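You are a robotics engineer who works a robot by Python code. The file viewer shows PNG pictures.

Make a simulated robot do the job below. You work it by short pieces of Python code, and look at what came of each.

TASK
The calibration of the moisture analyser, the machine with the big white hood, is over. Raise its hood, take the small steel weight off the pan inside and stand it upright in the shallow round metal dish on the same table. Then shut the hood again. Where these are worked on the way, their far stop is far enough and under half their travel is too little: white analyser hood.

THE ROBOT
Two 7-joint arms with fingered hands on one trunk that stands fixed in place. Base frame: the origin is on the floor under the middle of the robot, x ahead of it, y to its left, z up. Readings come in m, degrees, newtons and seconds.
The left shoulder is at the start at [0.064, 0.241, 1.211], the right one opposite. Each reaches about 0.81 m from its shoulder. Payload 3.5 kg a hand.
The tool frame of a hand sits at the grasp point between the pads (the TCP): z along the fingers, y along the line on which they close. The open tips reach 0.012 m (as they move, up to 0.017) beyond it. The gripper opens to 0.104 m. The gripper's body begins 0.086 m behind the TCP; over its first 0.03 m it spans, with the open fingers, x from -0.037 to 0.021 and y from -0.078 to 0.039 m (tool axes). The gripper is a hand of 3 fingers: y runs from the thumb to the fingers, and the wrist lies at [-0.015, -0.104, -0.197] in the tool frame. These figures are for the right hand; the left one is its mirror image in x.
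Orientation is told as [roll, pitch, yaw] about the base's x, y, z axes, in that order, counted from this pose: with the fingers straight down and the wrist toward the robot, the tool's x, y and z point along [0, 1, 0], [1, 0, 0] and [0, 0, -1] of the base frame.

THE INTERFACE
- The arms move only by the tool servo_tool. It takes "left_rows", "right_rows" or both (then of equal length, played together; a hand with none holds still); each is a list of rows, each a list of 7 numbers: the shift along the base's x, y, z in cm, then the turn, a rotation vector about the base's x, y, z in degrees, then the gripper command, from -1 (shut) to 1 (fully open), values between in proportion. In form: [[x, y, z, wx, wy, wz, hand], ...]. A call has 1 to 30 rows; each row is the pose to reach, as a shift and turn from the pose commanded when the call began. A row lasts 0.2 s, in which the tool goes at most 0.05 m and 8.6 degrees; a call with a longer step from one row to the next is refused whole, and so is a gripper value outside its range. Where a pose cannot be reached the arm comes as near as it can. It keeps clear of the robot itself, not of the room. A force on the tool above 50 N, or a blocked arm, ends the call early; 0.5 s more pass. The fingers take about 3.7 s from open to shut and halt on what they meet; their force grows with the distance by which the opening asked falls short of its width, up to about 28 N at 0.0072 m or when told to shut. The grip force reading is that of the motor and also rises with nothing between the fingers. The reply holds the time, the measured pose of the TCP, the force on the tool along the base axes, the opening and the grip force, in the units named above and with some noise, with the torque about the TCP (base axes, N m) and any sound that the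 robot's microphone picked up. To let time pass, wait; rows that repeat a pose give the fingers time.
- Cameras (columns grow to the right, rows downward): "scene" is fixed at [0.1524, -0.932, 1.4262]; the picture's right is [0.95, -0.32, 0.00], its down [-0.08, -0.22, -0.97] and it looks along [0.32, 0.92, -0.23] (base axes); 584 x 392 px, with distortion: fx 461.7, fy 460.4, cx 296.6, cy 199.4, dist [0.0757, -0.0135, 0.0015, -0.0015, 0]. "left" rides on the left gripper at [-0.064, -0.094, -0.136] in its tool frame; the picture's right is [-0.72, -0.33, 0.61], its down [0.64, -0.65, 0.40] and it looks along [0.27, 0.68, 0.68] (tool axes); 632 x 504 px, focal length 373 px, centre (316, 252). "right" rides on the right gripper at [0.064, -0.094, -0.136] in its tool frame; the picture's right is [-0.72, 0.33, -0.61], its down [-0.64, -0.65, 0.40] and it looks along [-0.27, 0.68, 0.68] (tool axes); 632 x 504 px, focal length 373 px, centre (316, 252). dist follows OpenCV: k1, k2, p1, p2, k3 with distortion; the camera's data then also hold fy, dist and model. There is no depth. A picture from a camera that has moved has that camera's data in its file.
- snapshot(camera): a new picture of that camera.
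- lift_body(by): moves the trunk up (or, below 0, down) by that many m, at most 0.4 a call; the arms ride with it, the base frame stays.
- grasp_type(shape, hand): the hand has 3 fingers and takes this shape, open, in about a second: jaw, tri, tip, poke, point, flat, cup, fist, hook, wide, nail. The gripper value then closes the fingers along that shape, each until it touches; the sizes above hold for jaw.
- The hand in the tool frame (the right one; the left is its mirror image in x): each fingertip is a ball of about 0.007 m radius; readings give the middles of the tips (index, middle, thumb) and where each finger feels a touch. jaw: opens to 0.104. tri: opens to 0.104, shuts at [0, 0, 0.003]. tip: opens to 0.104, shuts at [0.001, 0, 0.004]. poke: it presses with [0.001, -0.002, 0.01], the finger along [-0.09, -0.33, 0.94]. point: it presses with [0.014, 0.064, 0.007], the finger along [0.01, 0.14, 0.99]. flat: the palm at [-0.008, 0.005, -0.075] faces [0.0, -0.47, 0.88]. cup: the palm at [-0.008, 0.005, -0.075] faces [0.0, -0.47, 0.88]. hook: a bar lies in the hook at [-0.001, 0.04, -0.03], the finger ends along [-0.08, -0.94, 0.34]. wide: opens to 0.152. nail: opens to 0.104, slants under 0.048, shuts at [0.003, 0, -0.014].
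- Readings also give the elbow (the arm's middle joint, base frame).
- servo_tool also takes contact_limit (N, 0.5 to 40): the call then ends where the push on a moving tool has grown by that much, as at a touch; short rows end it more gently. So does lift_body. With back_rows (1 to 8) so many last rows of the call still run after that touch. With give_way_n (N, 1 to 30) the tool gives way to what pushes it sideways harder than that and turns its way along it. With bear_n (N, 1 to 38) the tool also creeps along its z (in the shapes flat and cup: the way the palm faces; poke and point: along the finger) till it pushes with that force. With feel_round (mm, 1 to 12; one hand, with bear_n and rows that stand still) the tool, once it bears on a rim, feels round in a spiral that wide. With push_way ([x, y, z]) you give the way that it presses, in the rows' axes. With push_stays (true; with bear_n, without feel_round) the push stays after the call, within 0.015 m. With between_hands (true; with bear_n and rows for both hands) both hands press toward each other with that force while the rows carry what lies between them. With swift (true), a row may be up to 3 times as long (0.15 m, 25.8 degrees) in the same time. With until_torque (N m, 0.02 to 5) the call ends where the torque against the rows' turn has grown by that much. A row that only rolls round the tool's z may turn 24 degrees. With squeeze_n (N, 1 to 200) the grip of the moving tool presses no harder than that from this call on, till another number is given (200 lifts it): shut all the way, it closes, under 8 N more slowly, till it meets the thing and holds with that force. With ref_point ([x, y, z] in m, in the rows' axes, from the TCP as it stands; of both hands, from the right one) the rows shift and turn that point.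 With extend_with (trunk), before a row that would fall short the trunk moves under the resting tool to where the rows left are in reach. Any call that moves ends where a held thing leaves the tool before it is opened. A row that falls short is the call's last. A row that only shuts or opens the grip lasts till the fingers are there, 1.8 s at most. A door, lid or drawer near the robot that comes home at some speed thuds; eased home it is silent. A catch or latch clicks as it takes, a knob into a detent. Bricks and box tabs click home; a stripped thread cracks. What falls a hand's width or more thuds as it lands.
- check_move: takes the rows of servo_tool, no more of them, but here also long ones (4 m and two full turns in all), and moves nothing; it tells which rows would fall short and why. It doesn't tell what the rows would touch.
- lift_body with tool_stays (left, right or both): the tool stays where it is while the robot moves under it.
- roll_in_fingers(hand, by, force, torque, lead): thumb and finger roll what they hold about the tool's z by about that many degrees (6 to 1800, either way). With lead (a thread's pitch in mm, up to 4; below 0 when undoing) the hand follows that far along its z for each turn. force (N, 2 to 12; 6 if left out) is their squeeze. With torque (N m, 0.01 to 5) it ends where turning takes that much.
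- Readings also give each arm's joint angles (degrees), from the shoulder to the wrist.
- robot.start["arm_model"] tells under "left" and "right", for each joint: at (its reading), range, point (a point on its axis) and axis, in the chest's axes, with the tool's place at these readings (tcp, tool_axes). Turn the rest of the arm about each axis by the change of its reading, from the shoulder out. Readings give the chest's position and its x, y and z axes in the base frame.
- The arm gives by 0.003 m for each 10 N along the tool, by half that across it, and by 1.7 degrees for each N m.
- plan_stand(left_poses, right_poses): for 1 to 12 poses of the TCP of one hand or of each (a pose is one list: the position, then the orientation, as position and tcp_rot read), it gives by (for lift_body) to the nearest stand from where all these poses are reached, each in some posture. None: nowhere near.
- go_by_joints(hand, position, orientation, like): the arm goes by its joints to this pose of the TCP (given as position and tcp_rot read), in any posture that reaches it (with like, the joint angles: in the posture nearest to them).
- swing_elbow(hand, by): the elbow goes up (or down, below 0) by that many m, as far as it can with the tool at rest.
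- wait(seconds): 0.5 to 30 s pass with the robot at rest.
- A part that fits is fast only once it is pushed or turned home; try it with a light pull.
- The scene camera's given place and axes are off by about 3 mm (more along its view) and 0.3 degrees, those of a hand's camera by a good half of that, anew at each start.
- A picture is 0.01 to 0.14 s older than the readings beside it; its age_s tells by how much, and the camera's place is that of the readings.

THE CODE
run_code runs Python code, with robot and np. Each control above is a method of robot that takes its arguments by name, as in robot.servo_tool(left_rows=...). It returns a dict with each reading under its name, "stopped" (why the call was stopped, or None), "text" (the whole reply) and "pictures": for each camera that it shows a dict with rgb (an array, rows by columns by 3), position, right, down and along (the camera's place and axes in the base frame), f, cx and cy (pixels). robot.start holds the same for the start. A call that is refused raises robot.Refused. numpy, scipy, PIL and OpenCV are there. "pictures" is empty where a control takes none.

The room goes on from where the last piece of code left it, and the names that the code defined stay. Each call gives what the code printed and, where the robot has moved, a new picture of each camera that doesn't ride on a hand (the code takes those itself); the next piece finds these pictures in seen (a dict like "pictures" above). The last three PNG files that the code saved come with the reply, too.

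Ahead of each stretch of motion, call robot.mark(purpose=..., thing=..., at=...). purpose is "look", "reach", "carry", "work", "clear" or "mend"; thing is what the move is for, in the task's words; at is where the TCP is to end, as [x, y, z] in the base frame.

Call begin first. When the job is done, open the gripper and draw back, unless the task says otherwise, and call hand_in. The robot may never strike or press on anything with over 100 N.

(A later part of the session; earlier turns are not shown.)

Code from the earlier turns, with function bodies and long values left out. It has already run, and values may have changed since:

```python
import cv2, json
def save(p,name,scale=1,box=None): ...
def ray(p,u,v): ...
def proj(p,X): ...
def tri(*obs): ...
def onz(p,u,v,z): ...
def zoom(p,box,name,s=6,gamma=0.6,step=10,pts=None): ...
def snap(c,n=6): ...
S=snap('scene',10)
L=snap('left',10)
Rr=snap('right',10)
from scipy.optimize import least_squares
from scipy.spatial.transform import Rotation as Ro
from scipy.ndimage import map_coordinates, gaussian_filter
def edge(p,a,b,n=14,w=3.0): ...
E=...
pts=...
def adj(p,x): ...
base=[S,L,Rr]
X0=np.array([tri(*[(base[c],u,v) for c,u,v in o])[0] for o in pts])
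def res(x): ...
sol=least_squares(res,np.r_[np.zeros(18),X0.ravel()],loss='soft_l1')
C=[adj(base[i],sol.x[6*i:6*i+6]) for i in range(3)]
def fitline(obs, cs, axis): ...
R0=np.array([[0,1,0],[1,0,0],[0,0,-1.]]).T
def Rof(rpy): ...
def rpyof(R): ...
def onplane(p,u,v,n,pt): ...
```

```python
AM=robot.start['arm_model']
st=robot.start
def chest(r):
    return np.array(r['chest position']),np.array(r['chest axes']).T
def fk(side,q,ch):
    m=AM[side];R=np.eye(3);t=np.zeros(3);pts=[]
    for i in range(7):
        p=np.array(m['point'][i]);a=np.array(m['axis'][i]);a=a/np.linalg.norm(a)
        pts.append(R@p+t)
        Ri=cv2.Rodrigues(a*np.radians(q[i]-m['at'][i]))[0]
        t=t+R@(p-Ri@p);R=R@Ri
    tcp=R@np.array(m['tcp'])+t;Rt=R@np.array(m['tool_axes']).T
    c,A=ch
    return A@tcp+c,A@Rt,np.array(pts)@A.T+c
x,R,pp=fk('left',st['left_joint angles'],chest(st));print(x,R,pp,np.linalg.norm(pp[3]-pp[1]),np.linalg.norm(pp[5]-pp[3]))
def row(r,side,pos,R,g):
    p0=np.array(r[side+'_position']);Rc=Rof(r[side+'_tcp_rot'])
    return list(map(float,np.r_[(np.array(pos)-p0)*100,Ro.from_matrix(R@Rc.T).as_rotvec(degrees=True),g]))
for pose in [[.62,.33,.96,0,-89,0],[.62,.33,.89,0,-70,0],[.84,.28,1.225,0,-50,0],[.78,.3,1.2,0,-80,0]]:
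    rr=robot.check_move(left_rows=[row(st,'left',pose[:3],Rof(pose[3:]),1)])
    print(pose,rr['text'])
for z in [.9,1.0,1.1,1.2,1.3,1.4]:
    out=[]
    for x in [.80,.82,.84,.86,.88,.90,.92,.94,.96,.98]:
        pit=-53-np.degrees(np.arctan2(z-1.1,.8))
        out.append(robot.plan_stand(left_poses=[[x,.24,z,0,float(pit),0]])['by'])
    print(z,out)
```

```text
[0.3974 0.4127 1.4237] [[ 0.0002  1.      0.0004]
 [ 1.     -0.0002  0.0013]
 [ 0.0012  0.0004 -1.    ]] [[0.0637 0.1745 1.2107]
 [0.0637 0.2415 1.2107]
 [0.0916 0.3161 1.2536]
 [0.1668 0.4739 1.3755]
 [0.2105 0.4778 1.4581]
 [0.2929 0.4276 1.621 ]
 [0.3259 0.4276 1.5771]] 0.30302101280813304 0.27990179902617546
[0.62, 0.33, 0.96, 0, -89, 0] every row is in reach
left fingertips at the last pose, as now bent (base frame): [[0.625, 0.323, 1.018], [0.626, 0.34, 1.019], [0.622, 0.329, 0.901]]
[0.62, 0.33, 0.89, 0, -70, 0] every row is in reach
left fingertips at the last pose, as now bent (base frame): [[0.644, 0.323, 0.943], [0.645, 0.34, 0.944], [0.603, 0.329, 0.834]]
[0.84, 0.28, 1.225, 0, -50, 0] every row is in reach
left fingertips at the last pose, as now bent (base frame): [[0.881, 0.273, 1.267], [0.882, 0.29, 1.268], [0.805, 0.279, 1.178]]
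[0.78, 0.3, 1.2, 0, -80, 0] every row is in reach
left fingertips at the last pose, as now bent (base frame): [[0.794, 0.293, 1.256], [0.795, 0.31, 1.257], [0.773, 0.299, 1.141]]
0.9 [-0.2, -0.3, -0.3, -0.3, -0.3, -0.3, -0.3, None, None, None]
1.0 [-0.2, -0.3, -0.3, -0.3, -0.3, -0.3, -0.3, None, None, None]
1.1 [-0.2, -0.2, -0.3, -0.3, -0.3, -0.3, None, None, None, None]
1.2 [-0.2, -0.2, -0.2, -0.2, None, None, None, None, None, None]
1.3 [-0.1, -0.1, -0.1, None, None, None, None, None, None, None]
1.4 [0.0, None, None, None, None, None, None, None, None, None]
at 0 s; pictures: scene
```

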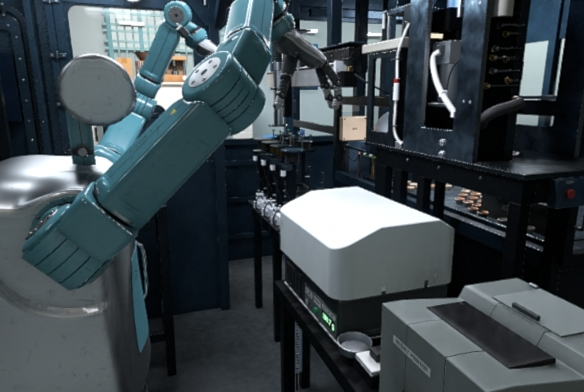

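```python
poses=[[.594,.36,.946]+list(rpyof(Rof([0,-105,0]))),[.80,.34,1.24,0,-70,0],[.77,.3,.94,0,-35,0],[.65,.04,.80,0,-30,-20]]
poses=[[float(v) for v in p] for p in poses]
print(poses)
print(robot.plan_stand(left_poses=poses)['text'])
for p in poses: print(robot.plan_stand(left_poses=[p])['text'], robot.check_move(left_rows=[row(st,'left',p[:3],Rof(p[3:]),1)])['text'])
# hand outline from the scene picture (right hand), in tool y,z
tcp=np.array(st['right_position'])
zoom(S,(255,10,355,120),'a.png',9,gamma=0.6,pts=[tcp+Rof([0,0,0])@np.array([0,y,z]) for y in np.arange(-.1,.081,.02) for z in np.arange(-.16,.01,.02)])
```

```text
[[0.594, 0.36, 0.946, 180.0, -75.0, 180.0], [0.8, 0.34, 1.24, 0.0, -70.0, 0.0], [0.77, 0.3, 0.94, 0.0, -35.0, 0.0], [0.65, 0.04, 0.8, 0.0, -30.0, -20.0]]
by: -0.2
by: -0.2 left hand would fall short: row 1 (row 1: joint 7 at its end (1 is at the shoulder); short by 0.005 m and 1.0 degrees; another posture of the arm reaches the last pose; with extend_with the robot looks for a place from which the rows are in reach)
left fingertips at the last pose, as now bent (base frame): [[0.583, 0.353, 1.003], [0.584, 0.37, 1.004], [0.612, 0.359, 0.889]]
by: -0.2 every row is in reach
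left fingertips at the last pose, as now bent (base frame): [[0.824, 0.333, 1.293], [0.825, 0.35, 1.294], [0.783, 0.339, 1.184]]
by: -0.2 every row is in reach
left fingertips at the last pose, as now bent (base frame): [[0.82, 0.293, 0.971], [0.822, 0.31, 0.97], [0.724, 0.299, 0.904]]
by: -0.1 every row is in reach
left fingertips at the last pose, as now bent (base frame): [[0.698, 0.015, 0.826], [0.705, 0.031, 0.826], [0.604, 0.056, 0.769]]
at 0 s; pictures: scene, a.png
```

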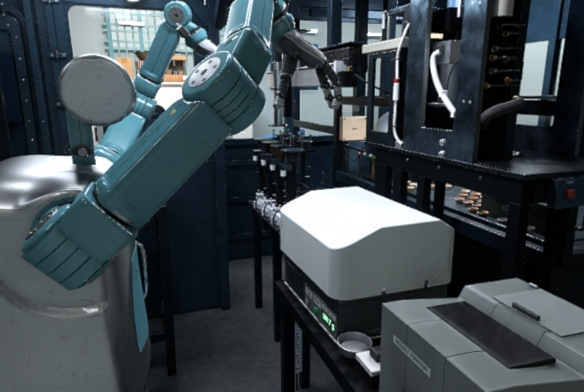

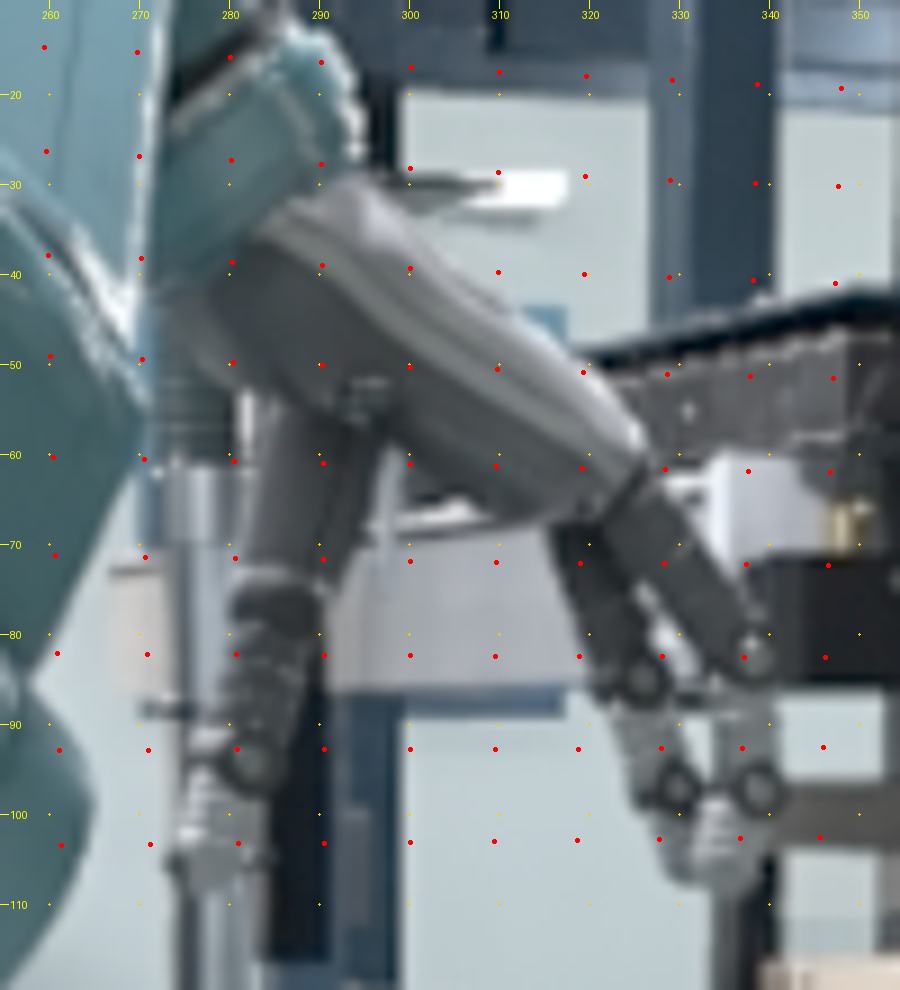

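```python
robot.mark(purpose='reach',thing='white analyser hood',at=[0.396,0.413,1.224])
r=robot.lift_body(by=-0.2);print(r['text'])
L1=snap('left',6);R1=snap('right',6)
save(L1,'left.png',1.6);save(R1,'right.png',1.6)
```

```text
clock: 3.0
left_position: [0.4614, 0.4118, 1.1855]
left_tcp_rot: [0.1, 6.8, -0.1]
left_ft_force: [0.5, 0.3, -0.5]
left_ft_torque: [-0.05, 0.01, -0.01]
left_opening: 0.1039
left_grip_force: 0.0
left_shape: jaw
left_fingertips: [[-0.0062, 0.0584, 0.0035], [0.0116, 0.0587, 0.0047], [0.0004, -0.0585, 0.0012]]
left_joint angles: [168.6, 58.5, -92.6, 75.9, 99.9, -115.2, 19.2]
left_elbow: [0.2335, 0.4846, 1.163]
right_position: [0.4867, -0.0395, 1.1997]
right_tcp_rot: [0.1, -0.1, 0.1]
right_ft_force: [0.3, -0.7, -0.5]
right_ft_torque: [0.02, 0.02, 0.02]
right_opening: 0.1035
right_grip_force: 0.1
right_shape: jaw
right_fingertips: [[0.0061, 0.0585, 0.0032], [-0.011, 0.0597, 0.0036], [-0.0006, -0.0588, 0.0017]]
right_joint angles: [153.4, 10.9, -67.4, 74.8, -89.5, 114.8, -114.7]
right_elbow: [0.3482, -0.2705, 1.2268]
trunk travel left (down, up): [-0.108, 0.647]
chest position: [0.1195, -0.0006, 1.0123]
chest axes: [[0.9437, 0.0, -0.3308], [0.0, 1.0, 0.0], [0.3308, 0.0, 0.9437]]
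the left hand was carried 0.065 m aside
at 3 s; pictures: scene, left.png, right.png
```

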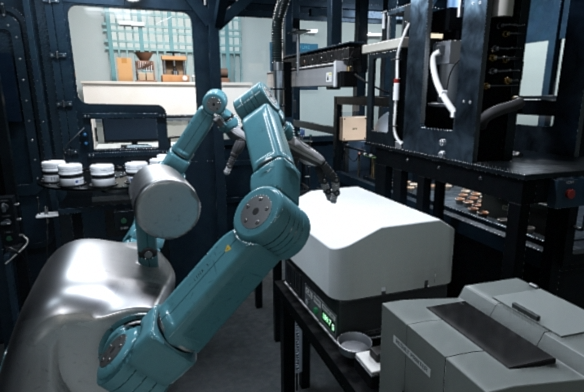

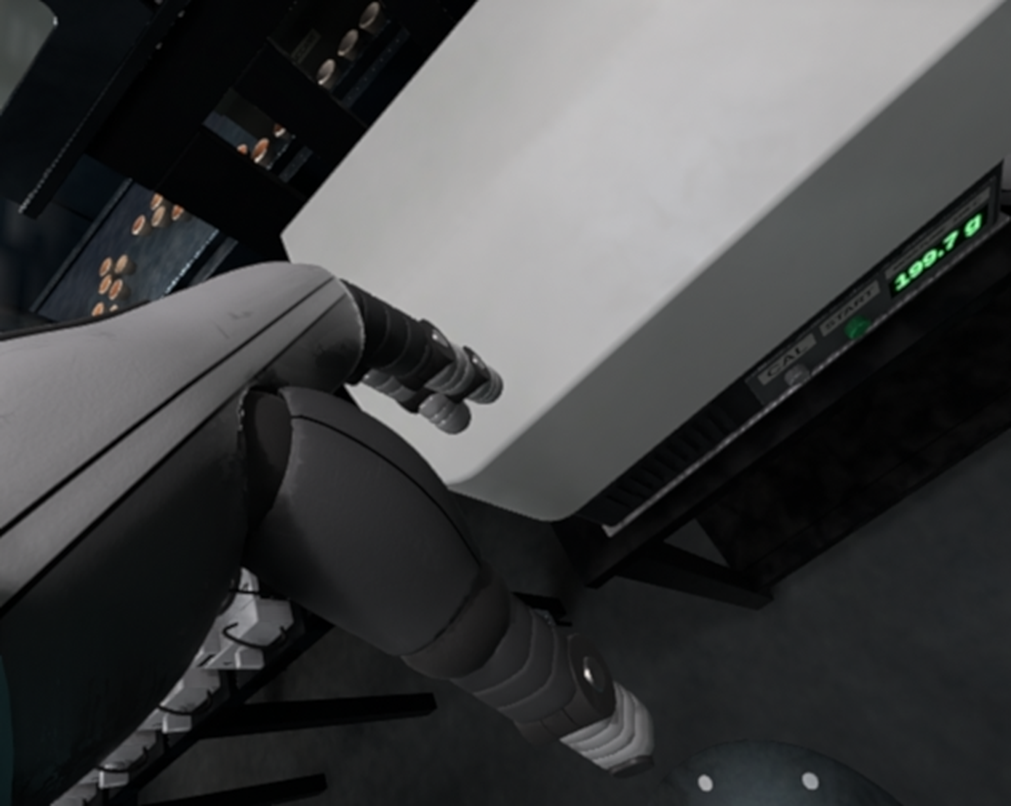

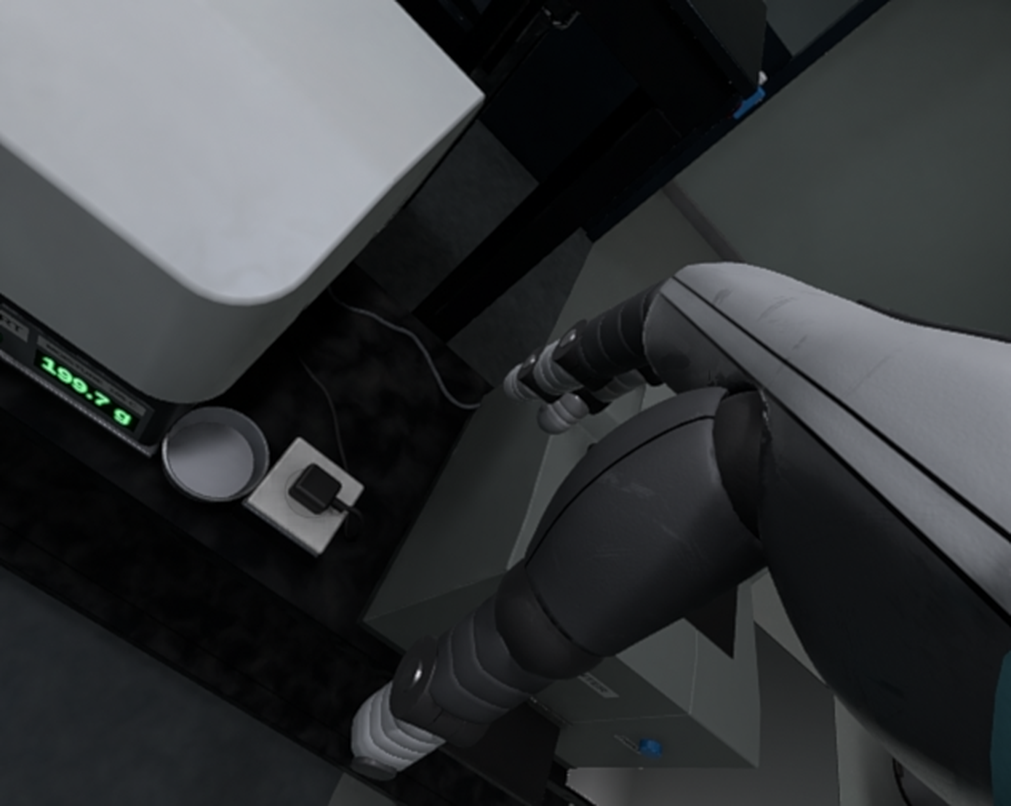

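```python
cur=r
def jac(side,q,ch):
    x,R,_=fk(side,q,ch);J=np.zeros((6,7))
    for i in range(7):
        qq=np.array(q,float);qq[i]+=.05
        x2,R2,_=fk(side,qq,ch)
        J[:3,i]=(x2-x)/np.radians(.05);J[3:,i]=cv2.Rodrigues(R2@R.T)[0].ravel()/np.radians(.05)*.3
    return x,R,J
def ik(side,q,pos,Rt,ch,n=30):
    q=np.array(q,float);rg=np.array(AM[side]['range'])
    for i in range(n):
        x,R,J=jac(side,q,ch);e=np.r_[pos-x,Ro.from_matrix(Rt@R.T).as_rotvec()*.3]
        if np.linalg.norm(e)<2e-4:break
        dq=J.T@np.linalg.solve(J@J.T+1e-4*np.eye(6),e)
        q=np.clip(q+np.clip(np.degrees(dq),-10,10),rg[:,0],rg[:,1])
    return q,np.linalg.norm(e)
from scipy.interpolate import PchipInterpolator
def path(p0,Ra,g0,way,v=.035,w=7.0,n=None):
    # way: list of (pos,R,g); smooth path through them, as absolute poses
    K=np.array([np.r_[p0,0,0,0,g0]]+[np.r_[p,Ro.from_matrix(R@Ra.T).as_rotvec(degrees=True),g] for p,R,g in way])
    d=np.maximum(np.maximum(np.linalg.norm(np.diff(K[:,:3],axis=0),axis=1)/v,np.linalg.norm(np.diff(K[:,3:6],axis=0),axis=1)/w),.3)
    t=np.r_[0,np.cumsum(d)];f=PchipInterpolator(t,K)
    n=n or int(np.ceil(t[-1]*1.1))+2
    ww=np.ones(n);ww[0]=ww[-1]=.45
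    if n>5: ww[1]=ww[-2]=.85
    s=np.cumsum(ww)/ww.sum()*t[-1]
    return [(k[:3],Ro.from_rotvec(k[3:6],degrees=True).as_matrix()@Ra,float(np.clip(k[6],-1,1))) for k in f(s)]
def rows_of(p0,Ra,poses):
    return [list(map(float,np.r_[(p-p0)*100,Ro.from_matrix(R@Ra.T).as_rotvec(degrees=True),g])) for p,R,g in poses]
def sim(side,poses,r,every=3):
    q=np.array(r[side+'_joint angles']);ch=chest(r)
    for i,(p,R,g) in enumerate(poses):
        q,e=ik(side,q,p,R,ch)
        if i%every==0 or i==len(poses)-1:
            _,_,pp=fk(side,q,ch);print(i,p.round(3),q.round(0),round(e,4),'el',pp[3].round(2),'wr',pp[5].round(2))
    return q
p0=np.array(cur['left_position']);Ra=Rof(cur['left_tcp_rot'])
TH=np.array([0.0004,-0.0585,0.0012])
Rl=Rof([0,-105,0]);pl=np.array([0.572,.37,.880])-Rl@TH
ps=path(p0,Ra,1,[(pl,Rl,1)]);print(len(ps))
q=sim('left',ps,cur,2)
print(robot.check_move(left_rows=rows_of(p0,Ra,ps))['text'])
```

```text
20
0 [0.464 0.411 1.179] [ 169.   61.  -92.   80.   99. -113.   20.] 0.0 el [0.23 0.49 1.15] wr [0.37 0.43 1.38]
2 [0.473 0.407 1.155] [ 168.   71.  -91.   96.   96. -103.   26.] 0.0 el [0.21 0.51 1.11] wr [0.35 0.42 1.34]
4 [0.483 0.402 1.128] [166.  81. -90. 112.  90. -90.  30.] 0.0 el [0.18 0.53 1.07] wr [0.32 0.42 1.28]
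6 [0.493 0.398 1.101] [163.  92. -92. 125.  81. -77.  34.] 0.0 el [0.15 0.54 1.02] wr [0.3  0.41 1.22]
8 [0.503 0.393 1.074] [160. 103. -97. 137.  67. -61.  40.] 0.0001 el [0.12 0.54 0.97] wr [0.29 0.41 1.15]
10 [0.514 0.388 1.047] [ 157.  112. -108.  144.   42.  -45.   49.] 0.0002 el [0.09 0.53 0.93] wr [0.29 0.4  1.07]
12 [0.524 0.384 1.021] [ 166.  123. -131.  144.   11.  -33.   60.] 0.0154 el [0.08 0.51 0.87] wr [0.3  0.41 1.  ]
14 [0.534 0.379 0.994] [ 170.  133. -147.  141.  -36.  -21.   87.] 0.0169 el [0.07 0.47 0.83] wr [0.32 0.4  0.93]
16 [0.544 0.375 0.967] [ 146.  100. -147.  132.  -83.  -69.  138.] 0.1227 el [0.12 0.54 0.97] wr [0.36 0.4  0.9 ]
18 [0.553 0.371 0.942] [ 118.   73. -146.  117.  -82. -103.  144.] 0.0 el [0.24 0.52 1.  ] wr [0.38 0.39 0.8 ]
19 [0.556 0.37  0.936] [ 115.   70. -146.  113.  -82. -108.  144.] 0.0 el [0.26 0.52 0.99] wr [0.39 0.38 0.78]
left hand would fall short: row 12, 13, 14, 15, 16 (row 12: joint 4 at its end (1 is at the shoulder); short by 0.014 m and 6.0 degrees; another posture of the arm reaches the last pose; with extend_with the robot looks for a place from which the rows are in reach)
left fingertips at the last pose, as now bent (base frame): [[0.545, 0.364, 0.991], [0.546, 0.381, 0.992], [0.574, 0.37, 0.878]]
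at 3 s; pictures: scene
```

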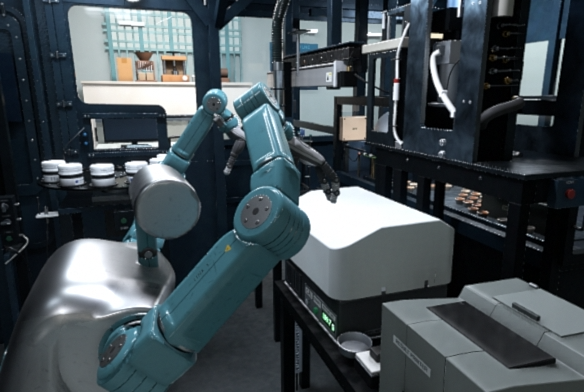

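```python
ch=chest(cur);rg=np.array(AM['left']['range']);rng=np.random.default_rng(0)
def sols(pos,R,n=40):
    out=[]
    for i in range(n):
        q0=rng.uniform(rg[:,0]*.8,rg[:,1]*.8);q0[3]=100
        q,e=ik('left',q0,np.array(pos),R,ch,50)
        if e<1e-3: out.append(q)
    out.sort(key=lambda q:q[2]);return out
for nm,pos,R in [('closed',np.array([0.61,.37,.889])-Rl@TH,Rl),('open',[.79,.36,1.24],Rof([0,-70,0])),('weight',[.77,.3,.94],Rof([0,-35,0])),('dish',[.65,.04,.8],Rof([0,-30,-20]))]:
    print(nm);last=[]
    for q in sols(pos,R):
        if any(np.abs(q-l).max()<15 for l in last): continue
        last.append(q);print(q.round(0),fk('left',q,ch)[2][3].round(2))
```

```text
closed
[ 118.   63. -147.  108.  -75. -108.  148.] [0.29 0.5  1.  ]
[ 118.   64. -147.  108.  105.  108.  -32.] [0.29 0.5  1.  ]
[  89.   72. -109.  108.   95.   94.  -35.] [0.25 0.52 0.96]
[  82.   73. -100.  108.  -87.  -91.  145.] [0.24 0.52 0.95]
[ 52.  71. -64. 108. -94. -81. 145.] [0.21 0.52 0.91]
[ 19.  52. -15. 108.  67.  56. -28.] [0.17 0.47 0.81]
[  16.   38.   -1.  108. -131.  -43.  163.] [0.15 0.42 0.77]
[ 16.  31.   4. 108.  38.  38.  -9.] [0.15 0.4  0.75]
[ 18.  22.  11. 108.  19.  33.   6.] [0.16 0.36 0.73]
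[  18.   20.   12.  108. -164.  -33. -171.] [0.16 0.35 0.72]
[ 20.  14.  17. 108.   0.  32.  21.] [0.17 0.32 0.72]
[ 24.   3.  26. 108. -29.  35.  45.] [0.19 0.27 0.71]
[  32.   -9.   38.  108.  128.  -44. -117.] [0.22 0.21 0.72]
[ -66.  114.   39.  108.  -78. -105.  147.] [0.28 0.51 0.99]
[-66. 114.  39. 108. 102. 105. -33.] [0.28 0.51 0.99]
[ 33. -10.  39. 108. -54.  46.  64.] [0.23 0.2  0.72]
[  41.  -19.   51.  108.  113.  -57. -108.] [0.27 0.16 0.74]
[ 43. -20.  53. 108. -70.  59.  73.] [0.27 0.16 0.75]
[  99.  -23.  121.  108.   70. -115. -107.] [0.42 0.15 0.94]
open
[ 164.   42. -143.   75.   -9.  -22.  135.] [0.29 0.43 1.19]
[ 142.   51. -102.   75.   16.  -23.   83.] [0.32 0.46 1.11]
[ 142.   51. -101.   75. -164.   23.  -98.] [0.32 0.46 1.11]
[129.  51. -81.  75.  23. -26.  63.] [0.33 0.46 1.08]
[114.  47. -54.  75.  28. -31.  41.] [0.36 0.45 1.04]
[104.  41. -35.  75.  29. -36.  25.] [0.38 0.42 1.01]
[ 98.  27. -11.  75.  26. -43.   4.] [0.41 0.37 0.98]
[ 98.  12.  10.  75.  21. -50. -16.] [0.43 0.31 0.97]
[-10. 147.  20.  75. 160.  24. -19.] [0.29 0.4  1.22]
[ 100.    4.   22.   75. -164.   53.  152.] [0.44 0.27 0.98]
[103.  -2.  30.  75.  13. -55. -36.] [0.44 0.25 1.  ]
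[-26. 132.  57.  75.   5. -22. 107.] [0.31 0.45 1.15]
[-34. 129.  71.  75.  13. -22.  90.] [0.31 0.46 1.13]
[-55. 129. 106.  75.  25. -27.  58.] [0.34 0.46 1.07]
[165.  -3. 147.  75. 153.  43.  49.] [0.33 0.24 1.24]
weight
[ 151.   40. -147.   93. -156.   29.  -70.] [0.33 0.42 1.15]
[ 136.   50. -122.   93. -148.   36.  -96.] [0.33 0.46 1.09]
[ 121.   54. -100.   93. -146.   42. -110.] [0.34 0.47 1.04]
[109.  54. -82.  93.  34. -46.  60.] [0.34 0.47 1.01]
[ 89.  49. -53.  93.  31. -54.  44.] [0.35 0.45 0.95]
[ 80.  42. -37.  93.  28. -59.  34.] [0.35 0.43 0.91]
[ 73.  33. -21.  93.  24. -64.  22.] [0.36 0.39 0.87]
[  71.   29.  -17.   93. -158.   65. -162.] [0.37 0.38 0.86]
[ 70.   4.  10.  93.   7. -73. -11.] [0.39 0.26 0.84]
[ 75. -11.  27.  93.  -2. -73. -28.] [0.4  0.19 0.86]
[-33. 136.  41.  93.  27. -31. 100.] [0.33 0.44 1.13]
[ -39.  132.   51.   93. -150.   34.  -90.] [0.33 0.45 1.1 ]
[ 151.  -16.  147.   93.  -33.  -40. -123.] [0.38 0.17 1.18]
dish
[ 134.   18. -138.  113.    8.  -53.  128.] [0.41 0.32 1.11]
[ 106.   33. -104.  113.   11.  -58.   91.] [0.41 0.38 0.99]
[ 75.  31. -67. 113.  10. -63.  59.] [0.37 0.37 0.86]
[ 55.  16. -40. 113.   6. -67.  31.] [0.33 0.31 0.78]
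[ 42.  -6. -20. 113.   1. -69.   2.] [0.28 0.2  0.74]
[ 38. -20. -10. 113.  -2. -68. -14.] [0.26 0.13 0.75]
at 3 s; pictures: none, as the robot has not moved
```

```python
H=np.array([0.965,0.90])
def hoodpt(lx,lz,th,H=H):
    d=np.array([lx,lz])-H;c,s=np.cos(np.radians(th)),np.sin(np.radians(th))
    return H+np.array([c*d[0]+s*d[1],-s*d[0]+c*d[1]])
Y=0.38
def thumbpose(x,z,pitch,y=Y,yaw=0,g=1):
    R=Rof([0,pitch,yaw]);return (np.array([x,y,z])-R@TH,R,g)
way=[(np.array([.53,.44,1.16]),Rof([0,-62,0]),1),(np.array([.55,.42,1.06]),Rof([0,-95,0]),1),thumbpose(.572,.880,-105)]
ps=path(p0,Ra,1,way);print(len(ps))
arc=[thumbpose(.608,.885,-105)]+[thumbpose(*hoodpt(.615,.889,t),-105+t*.6) for t in (15,30,45,60)]
q=sim('left',ps+arc,cur,1)
print(robot.check_move(left_rows=rows_of(p0,Ra,ps+arc))['text'])
```

```text
23
0 [0.465 0.415 1.185] [ 169.   60.  -92.   77.   99. -114.   19.] 0.0 el [0.23 0.49 1.16] wr [0.37 0.43 1.39]
1 [0.471 0.419 1.185] [ 169.   63.  -91.   81.   97. -110.   19.] 0.0 el [0.22 0.49 1.15] wr [0.36 0.43 1.38]
2 [0.478 0.424 1.184] [ 169.   66.  -90.   86.   95. -105.   20.] 0.0 el [0.21 0.5  1.13] wr [0.35 0.44 1.37]
3 [0.485 0.428 1.183] [ 169.   70.  -90.   90.   94. -100.   21.] 0.0 el [0.2  0.51 1.12] wr [0.34 0.44 1.35]
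4 [0.491 0.432 1.182] [169.  74. -89.  95.  91. -94.  21.] 0.0 el [0.19 0.52 1.1 ] wr [0.33 0.45 1.34]
5 [0.497 0.434 1.18 ] [168.  78. -89. 100.  89. -88.  22.] 0.0 el [0.19 0.53 1.08] wr [0.32 0.45 1.32]
6 [0.503 0.436 1.178] [167.  82. -89. 105.  86. -82.  23.] 0.0 el [0.18 0.53 1.07] wr [0.31 0.45 1.29]
7 [0.509 0.438 1.175] [166.  86. -89. 110.  83. -76.  25.] 0.0 el [0.17 0.54 1.05] wr [0.31 0.45 1.27]
8 [0.514 0.439 1.172] [165.  90. -90. 114.  80. -68.  26.] 0.0 el [0.15 0.54 1.03] wr [0.3  0.45 1.25]
9 [0.519 0.439 1.169] [163.  94. -91. 119.  75. -61.  28.] 0.0 el [0.14 0.54 1.01] wr [0.3  0.45 1.22]
10 [0.524 0.44  1.165] [162.  98. -93. 122.  70. -53.  31.] 0.0 el [0.13 0.54 0.99] wr [0.3  0.45 1.2 ]
11 [0.529 0.44  1.161] [161. 102. -96. 125.  62. -45.  35.] 0.0001 el [0.12 0.54 0.98] wr [0.31 0.46 1.17]
12 [0.533 0.44  1.155] [ 160.  105. -100.  128.   51.  -36.   42.] 0.0001 el [0.11 0.54 0.96] wr [0.31 0.45 1.14]
13 [0.537 0.438 1.143] [ 163.  109. -110.  131.   32.  -28.   54.] 0.0 el [0.1  0.53 0.94] wr [0.32 0.45 1.1 ]
14 [0.541 0.434 1.125] [ 170.  114. -124.  132.    7.  -23.   71.] 0.0002 el [0.1  0.53 0.91] wr [0.33 0.45 1.06]
15 [0.545 0.43  1.103] [ 170.  117. -133.  132.  -33.  -21.  102.] 0.0028 el [0.1  0.52 0.89] wr [0.34 0.44 1.01]
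16 [0.548 0.425 1.08 ] [ 170.  118. -142.  131.  -65.  -27.  128.] 0.0001 el [0.1  0.52 0.89] wr [0.35 0.44 0.97]
17 [0.55  0.419 1.058] [ 163.  112. -147.  128.  -80.  -42.  142.] 0.0026 el [0.1  0.53 0.91] wr [0.36 0.43 0.94]
18 [0.552 0.413 1.034] [ 148.  101. -147.  125.  -83.  -62.  147.] 0.0002 el [0.12 0.54 0.96] wr [0.37 0.43 0.9 ]
19 [0.554 0.404 1.007] [ 136.   90. -147.  122.  -84.  -80.  148.] 0.0001 el [0.16 0.54 0.99] wr [0.38 0.42 0.87]
20 [0.555 0.394 0.977] [ 127.   81. -147.  118.  -84.  -94.  147.] 0.0001 el [0.21 0.54 1.  ] wr [0.39 0.41 0.83]
21 [0.556 0.385 0.951] [ 119.   74. -147.  114.  -83. -104.  147.] 0.0001 el [0.24 0.53 1.  ] wr [0.39 0.4  0.8 ]
22 [0.556 0.38  0.936] [ 116.   70. -147.  112.  -82. -108.  146.] 0.0 el [0.26 0.52 0.99] wr [0.39 0.39 0.78]
23 [0.592 0.38  0.941] [ 115.   66. -144.  107.  -77. -106.  149.] 0.0 el [0.28 0.51 1.  ] wr [0.43 0.39 0.79]
24 [0.617 0.38  1.038] [ 139.   79. -142.  119.  -68.  -75.  143.] 0.0002 el [0.21 0.53 1.02] wr [0.43 0.39 0.91]
25 [0.658 0.38  1.124] [ 153.   78. -134.  117.  -45.  -51.  132.] 0.0 el [0.21 0.53 1.05] wr [0.46 0.39 1.03]
26 [0.721 0.38  1.197] [ 161.   64. -132.   99.  -21.  -35.  125.] 0.0 el [0.25 0.5  1.11] wr [0.51 0.39 1.14]
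27 [0.8   0.38  1.253] [ 160.   42. -136.   67.   -3.  -15.  125.] 0.0 el [0.31 0.43 1.17] wr [0.58 0.39 1.23]
every row is in reach
left fingertips at the last pose, as now bent (base frame): [[0.825, 0.374, 1.304], [0.827, 0.391, 1.304], [0.782, 0.38, 1.195]]
at 3 s; pictures: scene
```

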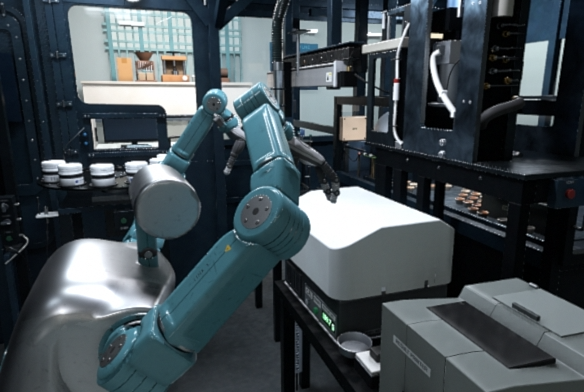

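```python
way=[(np.array([.525,.44,1.16]),Rof([0,-62,0]),1),(np.array([.542,.42,1.06]),Rof([0,-95,0]),1),thumbpose(.568,.882,-105)]
ps=path(p0,Ra,1,way);rows=rows_of(p0,Ra,ps)
t=robot.check_move(left_rows=rows)['text'];print(t)
assert t.startswith('every')
robot.mark(purpose='reach',thing='white analyser hood',at=ps[-1][0].tolist())
cur=robot.servo_tool(left_rows=rows);print(cur['text'])
cmd=ps[-1]
L2=snap('left',6);S2=snap('scene',6)
save(L2,'left.png',1.6)
lip=[[.5966-.02*(y-.3),y,.898] for y in np.arange(.1,.52,.03)]
zoom(L2,(0,0,632,504),'left.png',2,gamma=.7,step=40,pts=lip[6:])
zoom(S2,(220,200,360,340),'a.png',7,pts=lip)
```

```text
every row is in reach
left fingertips at the last pose, as now bent (base frame): [[0.541, 0.374, 0.993], [0.542, 0.391, 0.994], [0.57, 0.38, 0.88]]
clock: 8.2
left_position: [0.5521, 0.3794, 0.9365]
left_tcp_rot: [-180.1, -75.3, 179.6]
left_ft_force: [0.5, -0.9, 0.2]
left_ft_torque: [-0.01, -0.01, -0.01]
left_opening: 0.1039
left_grip_force: 0.1
left_shape: jaw
left_fingertips: [[-0.0062, 0.0584, 0.0035], [0.0116, 0.0587, 0.0047], [0.0004, -0.0585, 0.0012]]
left_joint angles: [108.4, 73.7, -137.3, 113.1, -85.4, -103.8, 145.6]
left_elbow: [0.2432, 0.5255, 0.9834]
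right_position: [0.4865, -0.0391, 1.1984]
right_tcp_rot: [0.1, 0.0, 0.1]
right_ft_force: [-0.7, 0.5, -0.5]
right_ft_torque: [0.03, -0.02, -0.03]
right_opening: 0.1035
right_grip_force: 0.0
right_shape: jaw
right_fingertips: [[0.0061, 0.0585, 0.0032], [-0.011, 0.0597, 0.0036], [-0.0006, -0.0588, 0.0017]]
right_joint angles: [153.3, 11.0, -67.4, 74.8, -89.5, 114.8, -114.7]
right_elbow: [0.347, -0.2692, 1.224]
left joints allow a turn about the tool's z of: [170.0, -40.0]
trunk travel left (down, up): [-0.108, 0.647]
chest position: [0.1194, -0.0007, 1.012]
chest axes: [[0.9437, 0.0, -0.3308], [0.0001, 1.0, 0.0], [0.3308, -0.0001, 0.9437]]
at 8 s; pictures: scene, left.png, a.png
```

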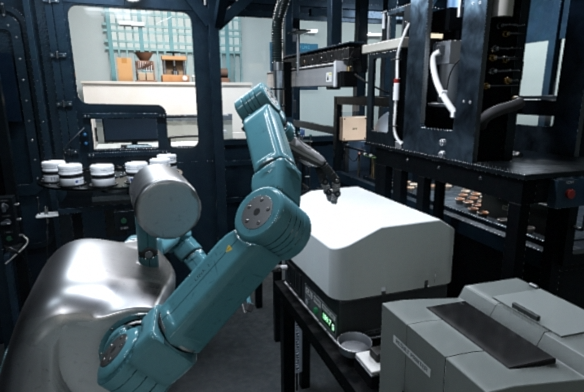

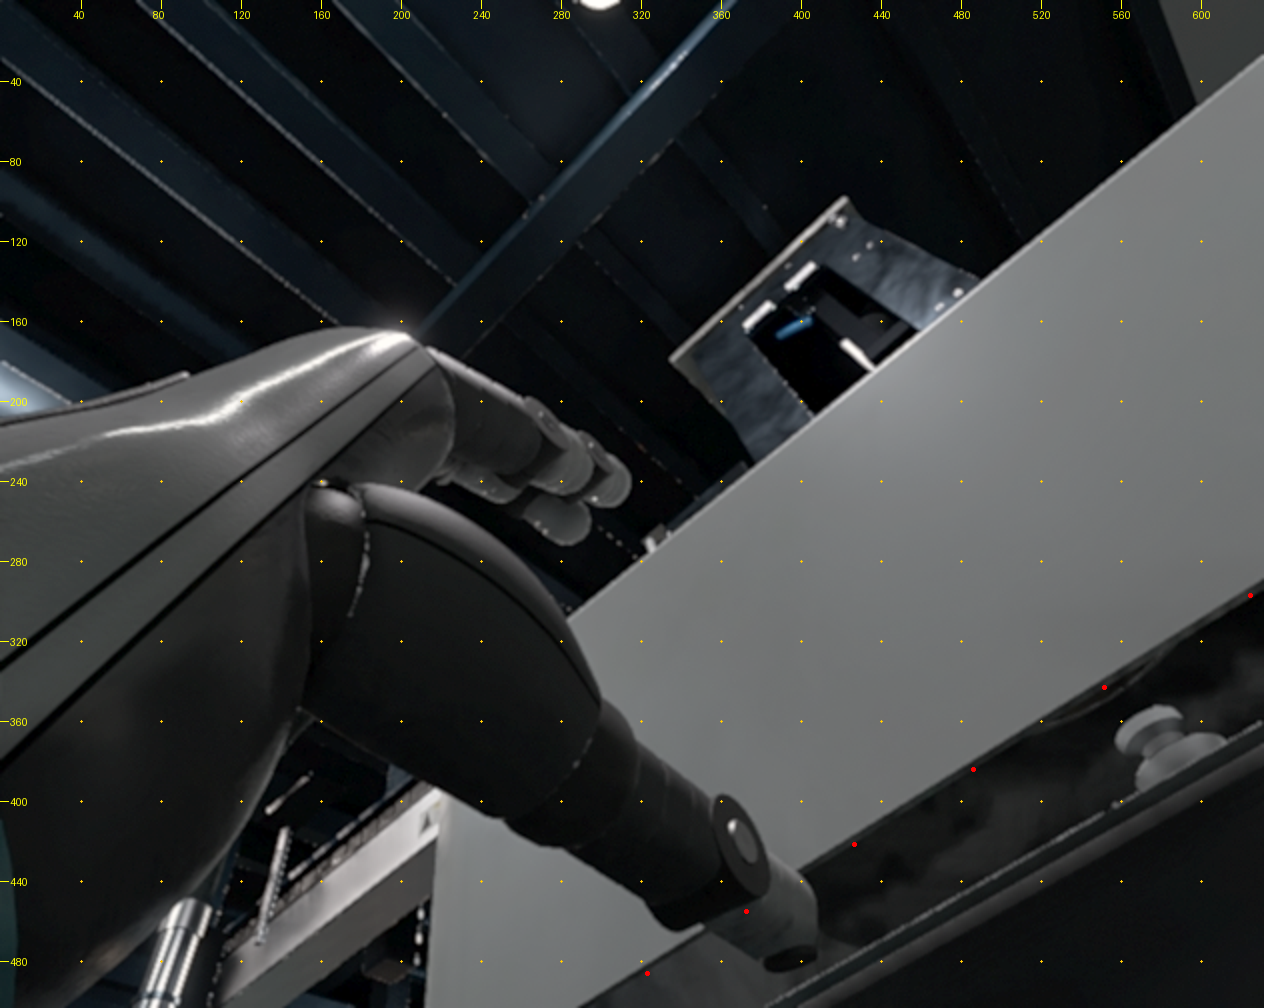

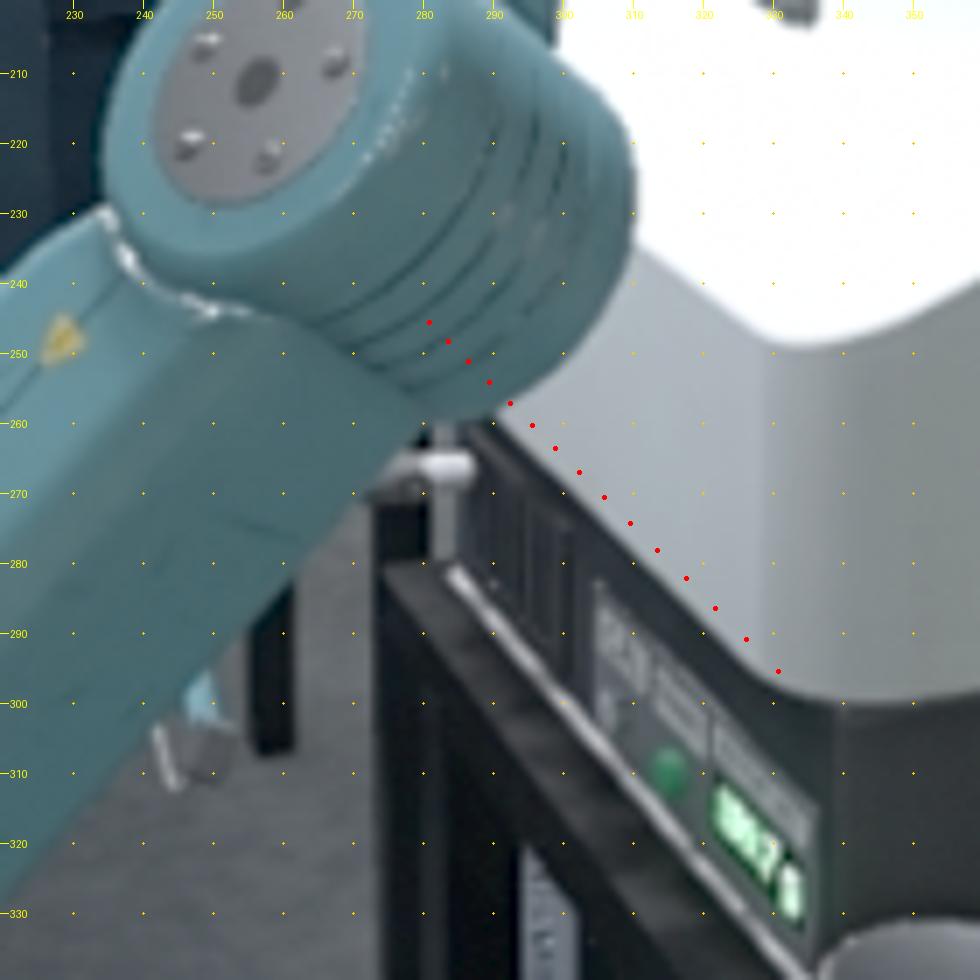

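```python
zoom(L2,(400,280,632,504),'a.png',5,gamma=.45,step=20)
C4=C+[L2]
eb=edge(L2,(420,422),(615,301),w=5);et=edge(L2,(380,228),(610,43),w=5)
print(fitline(E['botfront']+[(3,eb)],C4,1),fitline(E['topfront']+[(3,et)],C4,1))
for uv in [(440,468),(600,374),(440,490),(600,394)]:
    print(uv,[onplane(L2,*uv,[1,.02,0],[x,.3,0]) for x in (.615,.622,.63)])
print(L2['position'],[onplane(L2,576,365,[1,0,0],[x,.3,0]) for x in (.66,.68,.7,.72,.75,.78)])
```

```text
(array([ 0.5962, -0.0157,  0.8994]), np.float64(0.002551336456620861)) (array([ 0.5967, -0.0234,  1.033 ]), np.float64(0.0011041044727323583))
(440, 468) [array([0.6134, 0.3798, 0.888 ]), array([0.6204, 0.3824, 0.8912]), array([0.6283, 0.3855, 0.8948])]
(600, 374) [array([0.6149, 0.3042, 0.8883]), array([0.6219, 0.3037, 0.8915]), array([0.6299, 0.3032, 0.8952])]
(440, 490) [array([0.6133, 0.3837, 0.8806]), array([0.6203, 0.3865, 0.8835]), array([0.6282, 0.3897, 0.8868])]
(600, 394) [array([0.6148, 0.3092, 0.8823]), array([0.6218, 0.309 , 0.8853]), array([0.6298, 0.3087, 0.8887])]
[0.4446 0.3152 0.81  ] [array([0.66  , 0.3065, 0.9184]), array([0.68  , 0.3057, 0.9285]), array([0.7   , 0.3049, 0.9386]), array([0.72  , 0.3041, 0.9486]), array([0.75  , 0.3029, 0.9637]), array([0.78  , 0.3017, 0.9788])]
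at 8 s; pictures: a.png
```

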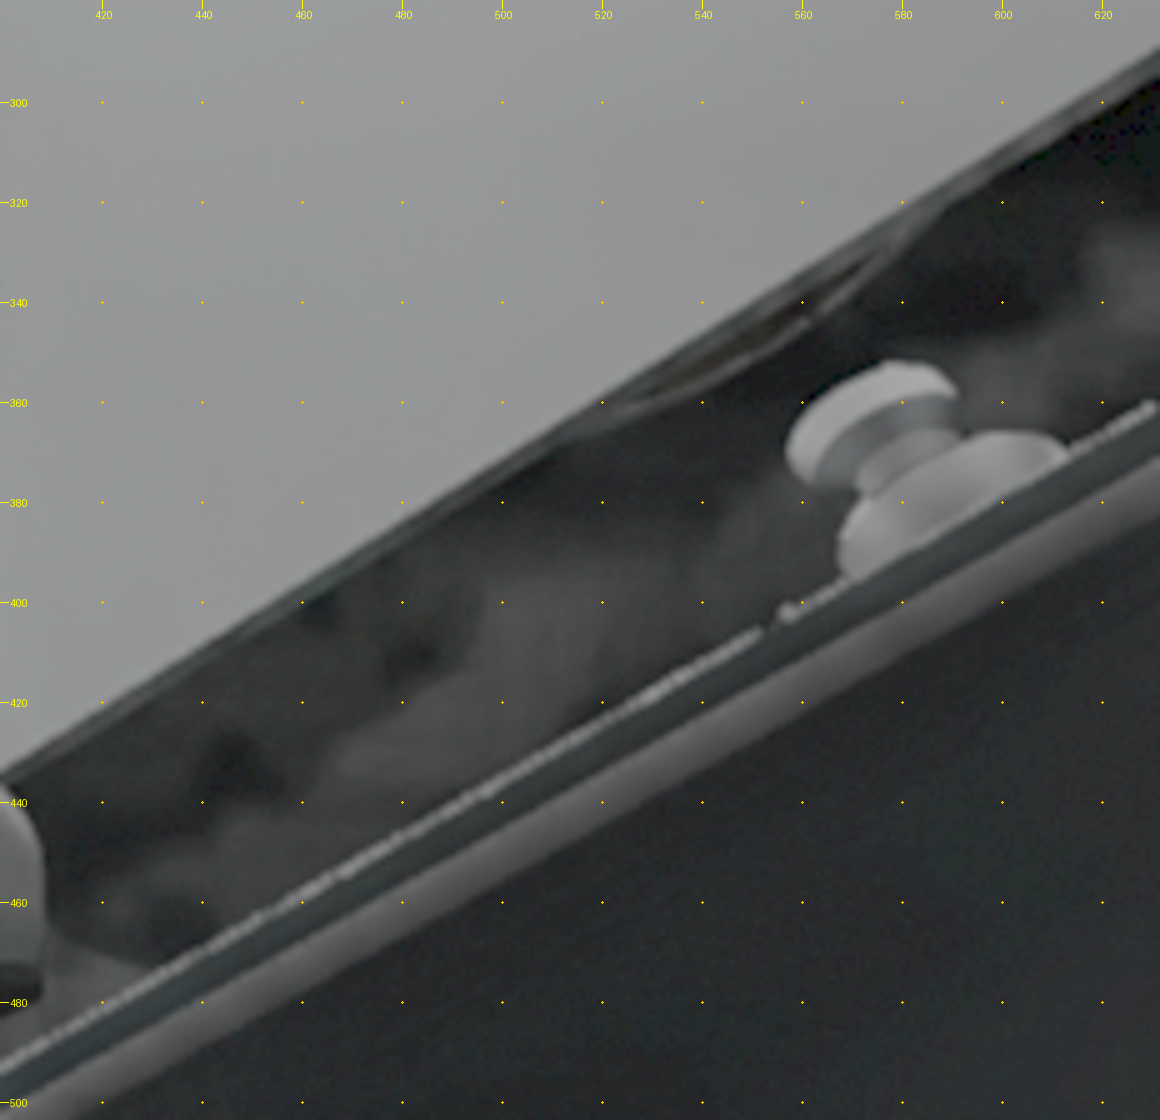

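```python
def run(poses,**kw):
    global cur,cmd
    rows=rows_of(cmd[0],cmd[1],poses)
    cur=robot.servo_tool(left_rows=rows,**kw)
    if cur['stopped']: cmd=(np.array(cur['left_position']),Rof(cur['left_tcp_rot']),poses[-1][2])
    else: cmd=poses[-1]
    show(cur);return cur
def show(r):
    print('\n'.join(l for l in r['text'].split('\n') if not l.startswith(('right','chest','trunk'))),'\nstopped',r['stopped'])
    print('tips',np.array(r['left_position'])+np.array(r['left_fingertips'])@Rof(r['left_tcp_rot']).T)
ps=path(*cmd,[thumbpose(.607,.885,-105)],n=3)
robot.mark(purpose='reach',thing='white analyser hood',at=ps[-1][0].tolist())
run(ps,contact_limit=5)
if not cur['stopped']:
    ps=path(*cmd,[thumbpose(.609,.91,-105),thumbpose(.620,.955,-103)],n=6)
    robot.mark(purpose='work',thing='white analyser hood',at=ps[-1][0].tolist())
    run(ps,contact_limit=30)
L3=snap('left',4);S3=snap('scene',8);R3=snap('right',4)
zoom(L3,(0,0,632,504),'left.png',2,gamma=.7,step=40)
zoom(S3,(260,150,480,370),'a.png',5)
```

```text
clock: 10.3
left_position: [0.592, 0.3789, 0.9385]
left_tcp_rot: [-179.8, -75.3, 179.5]
left_ft_force: [-0.1, 0.6, 0.3]
left_ft_torque: [-0.05, -0.01, 0.01]
left_opening: 0.1039
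left_grip_force: 0.0
left_shape: jaw
left_fingertips: [[-0.0062, 0.0584, 0.0035], [0.0116, 0.0587, 0.0047], [0.0004, -0.0585, 0.0012]]
left_joint angles: [102.7, 70.1, -127.2, 106.3, -82.1, -99.5, 148.2]
left_elbow: [0.2597, 0.5165, 0.9752]
left joints allow a turn about the tool's z of: [120.0, -40.0] 
stopped None
tips [[0.5805 0.3728 0.9959]
 [0.5817 0.3906 0.9965]
 [0.608  0.3792 0.8822]]
clock: 13.8
left_position: [0.6017, 0.3799, 1.0124]
left_tcp_rot: [-179.0, -75.8, 179.0]
left_ft_force: [-10.0, 0.0, -1.3]
left_ft_torque: [0.02, -0.57, 0.1]
left_opening: 0.0993
left_grip_force: 0.0
left_shape: jaw
left_fingertips: [[-0.0064, 0.0591, 0.0035], [0.0114, 0.0614, 0.0032], [0.0004, -0.0585, 0.0012]]
left_touch: [[-0.0065, 0.0565, 0.008], [0.0143, 0.0633, 0.0102], [-0.0032, -0.0397, -0.0321]]
left_joint angles: [106.5, 77.2, -116.3, 113.5, -79.3, -84.8, 145.1]
left_elbow: [0.2301, 0.5302, 0.991]
left joints allow a turn about the tool's z of: [100.0, -60.0] 
stopped None
tips [[0.5906 0.3738 1.0706]
 [0.5897 0.3916 1.0727]
 [0.6172 0.3801 0.956 ]]
at 14 s; pictures: scene, left.png, a.png
```

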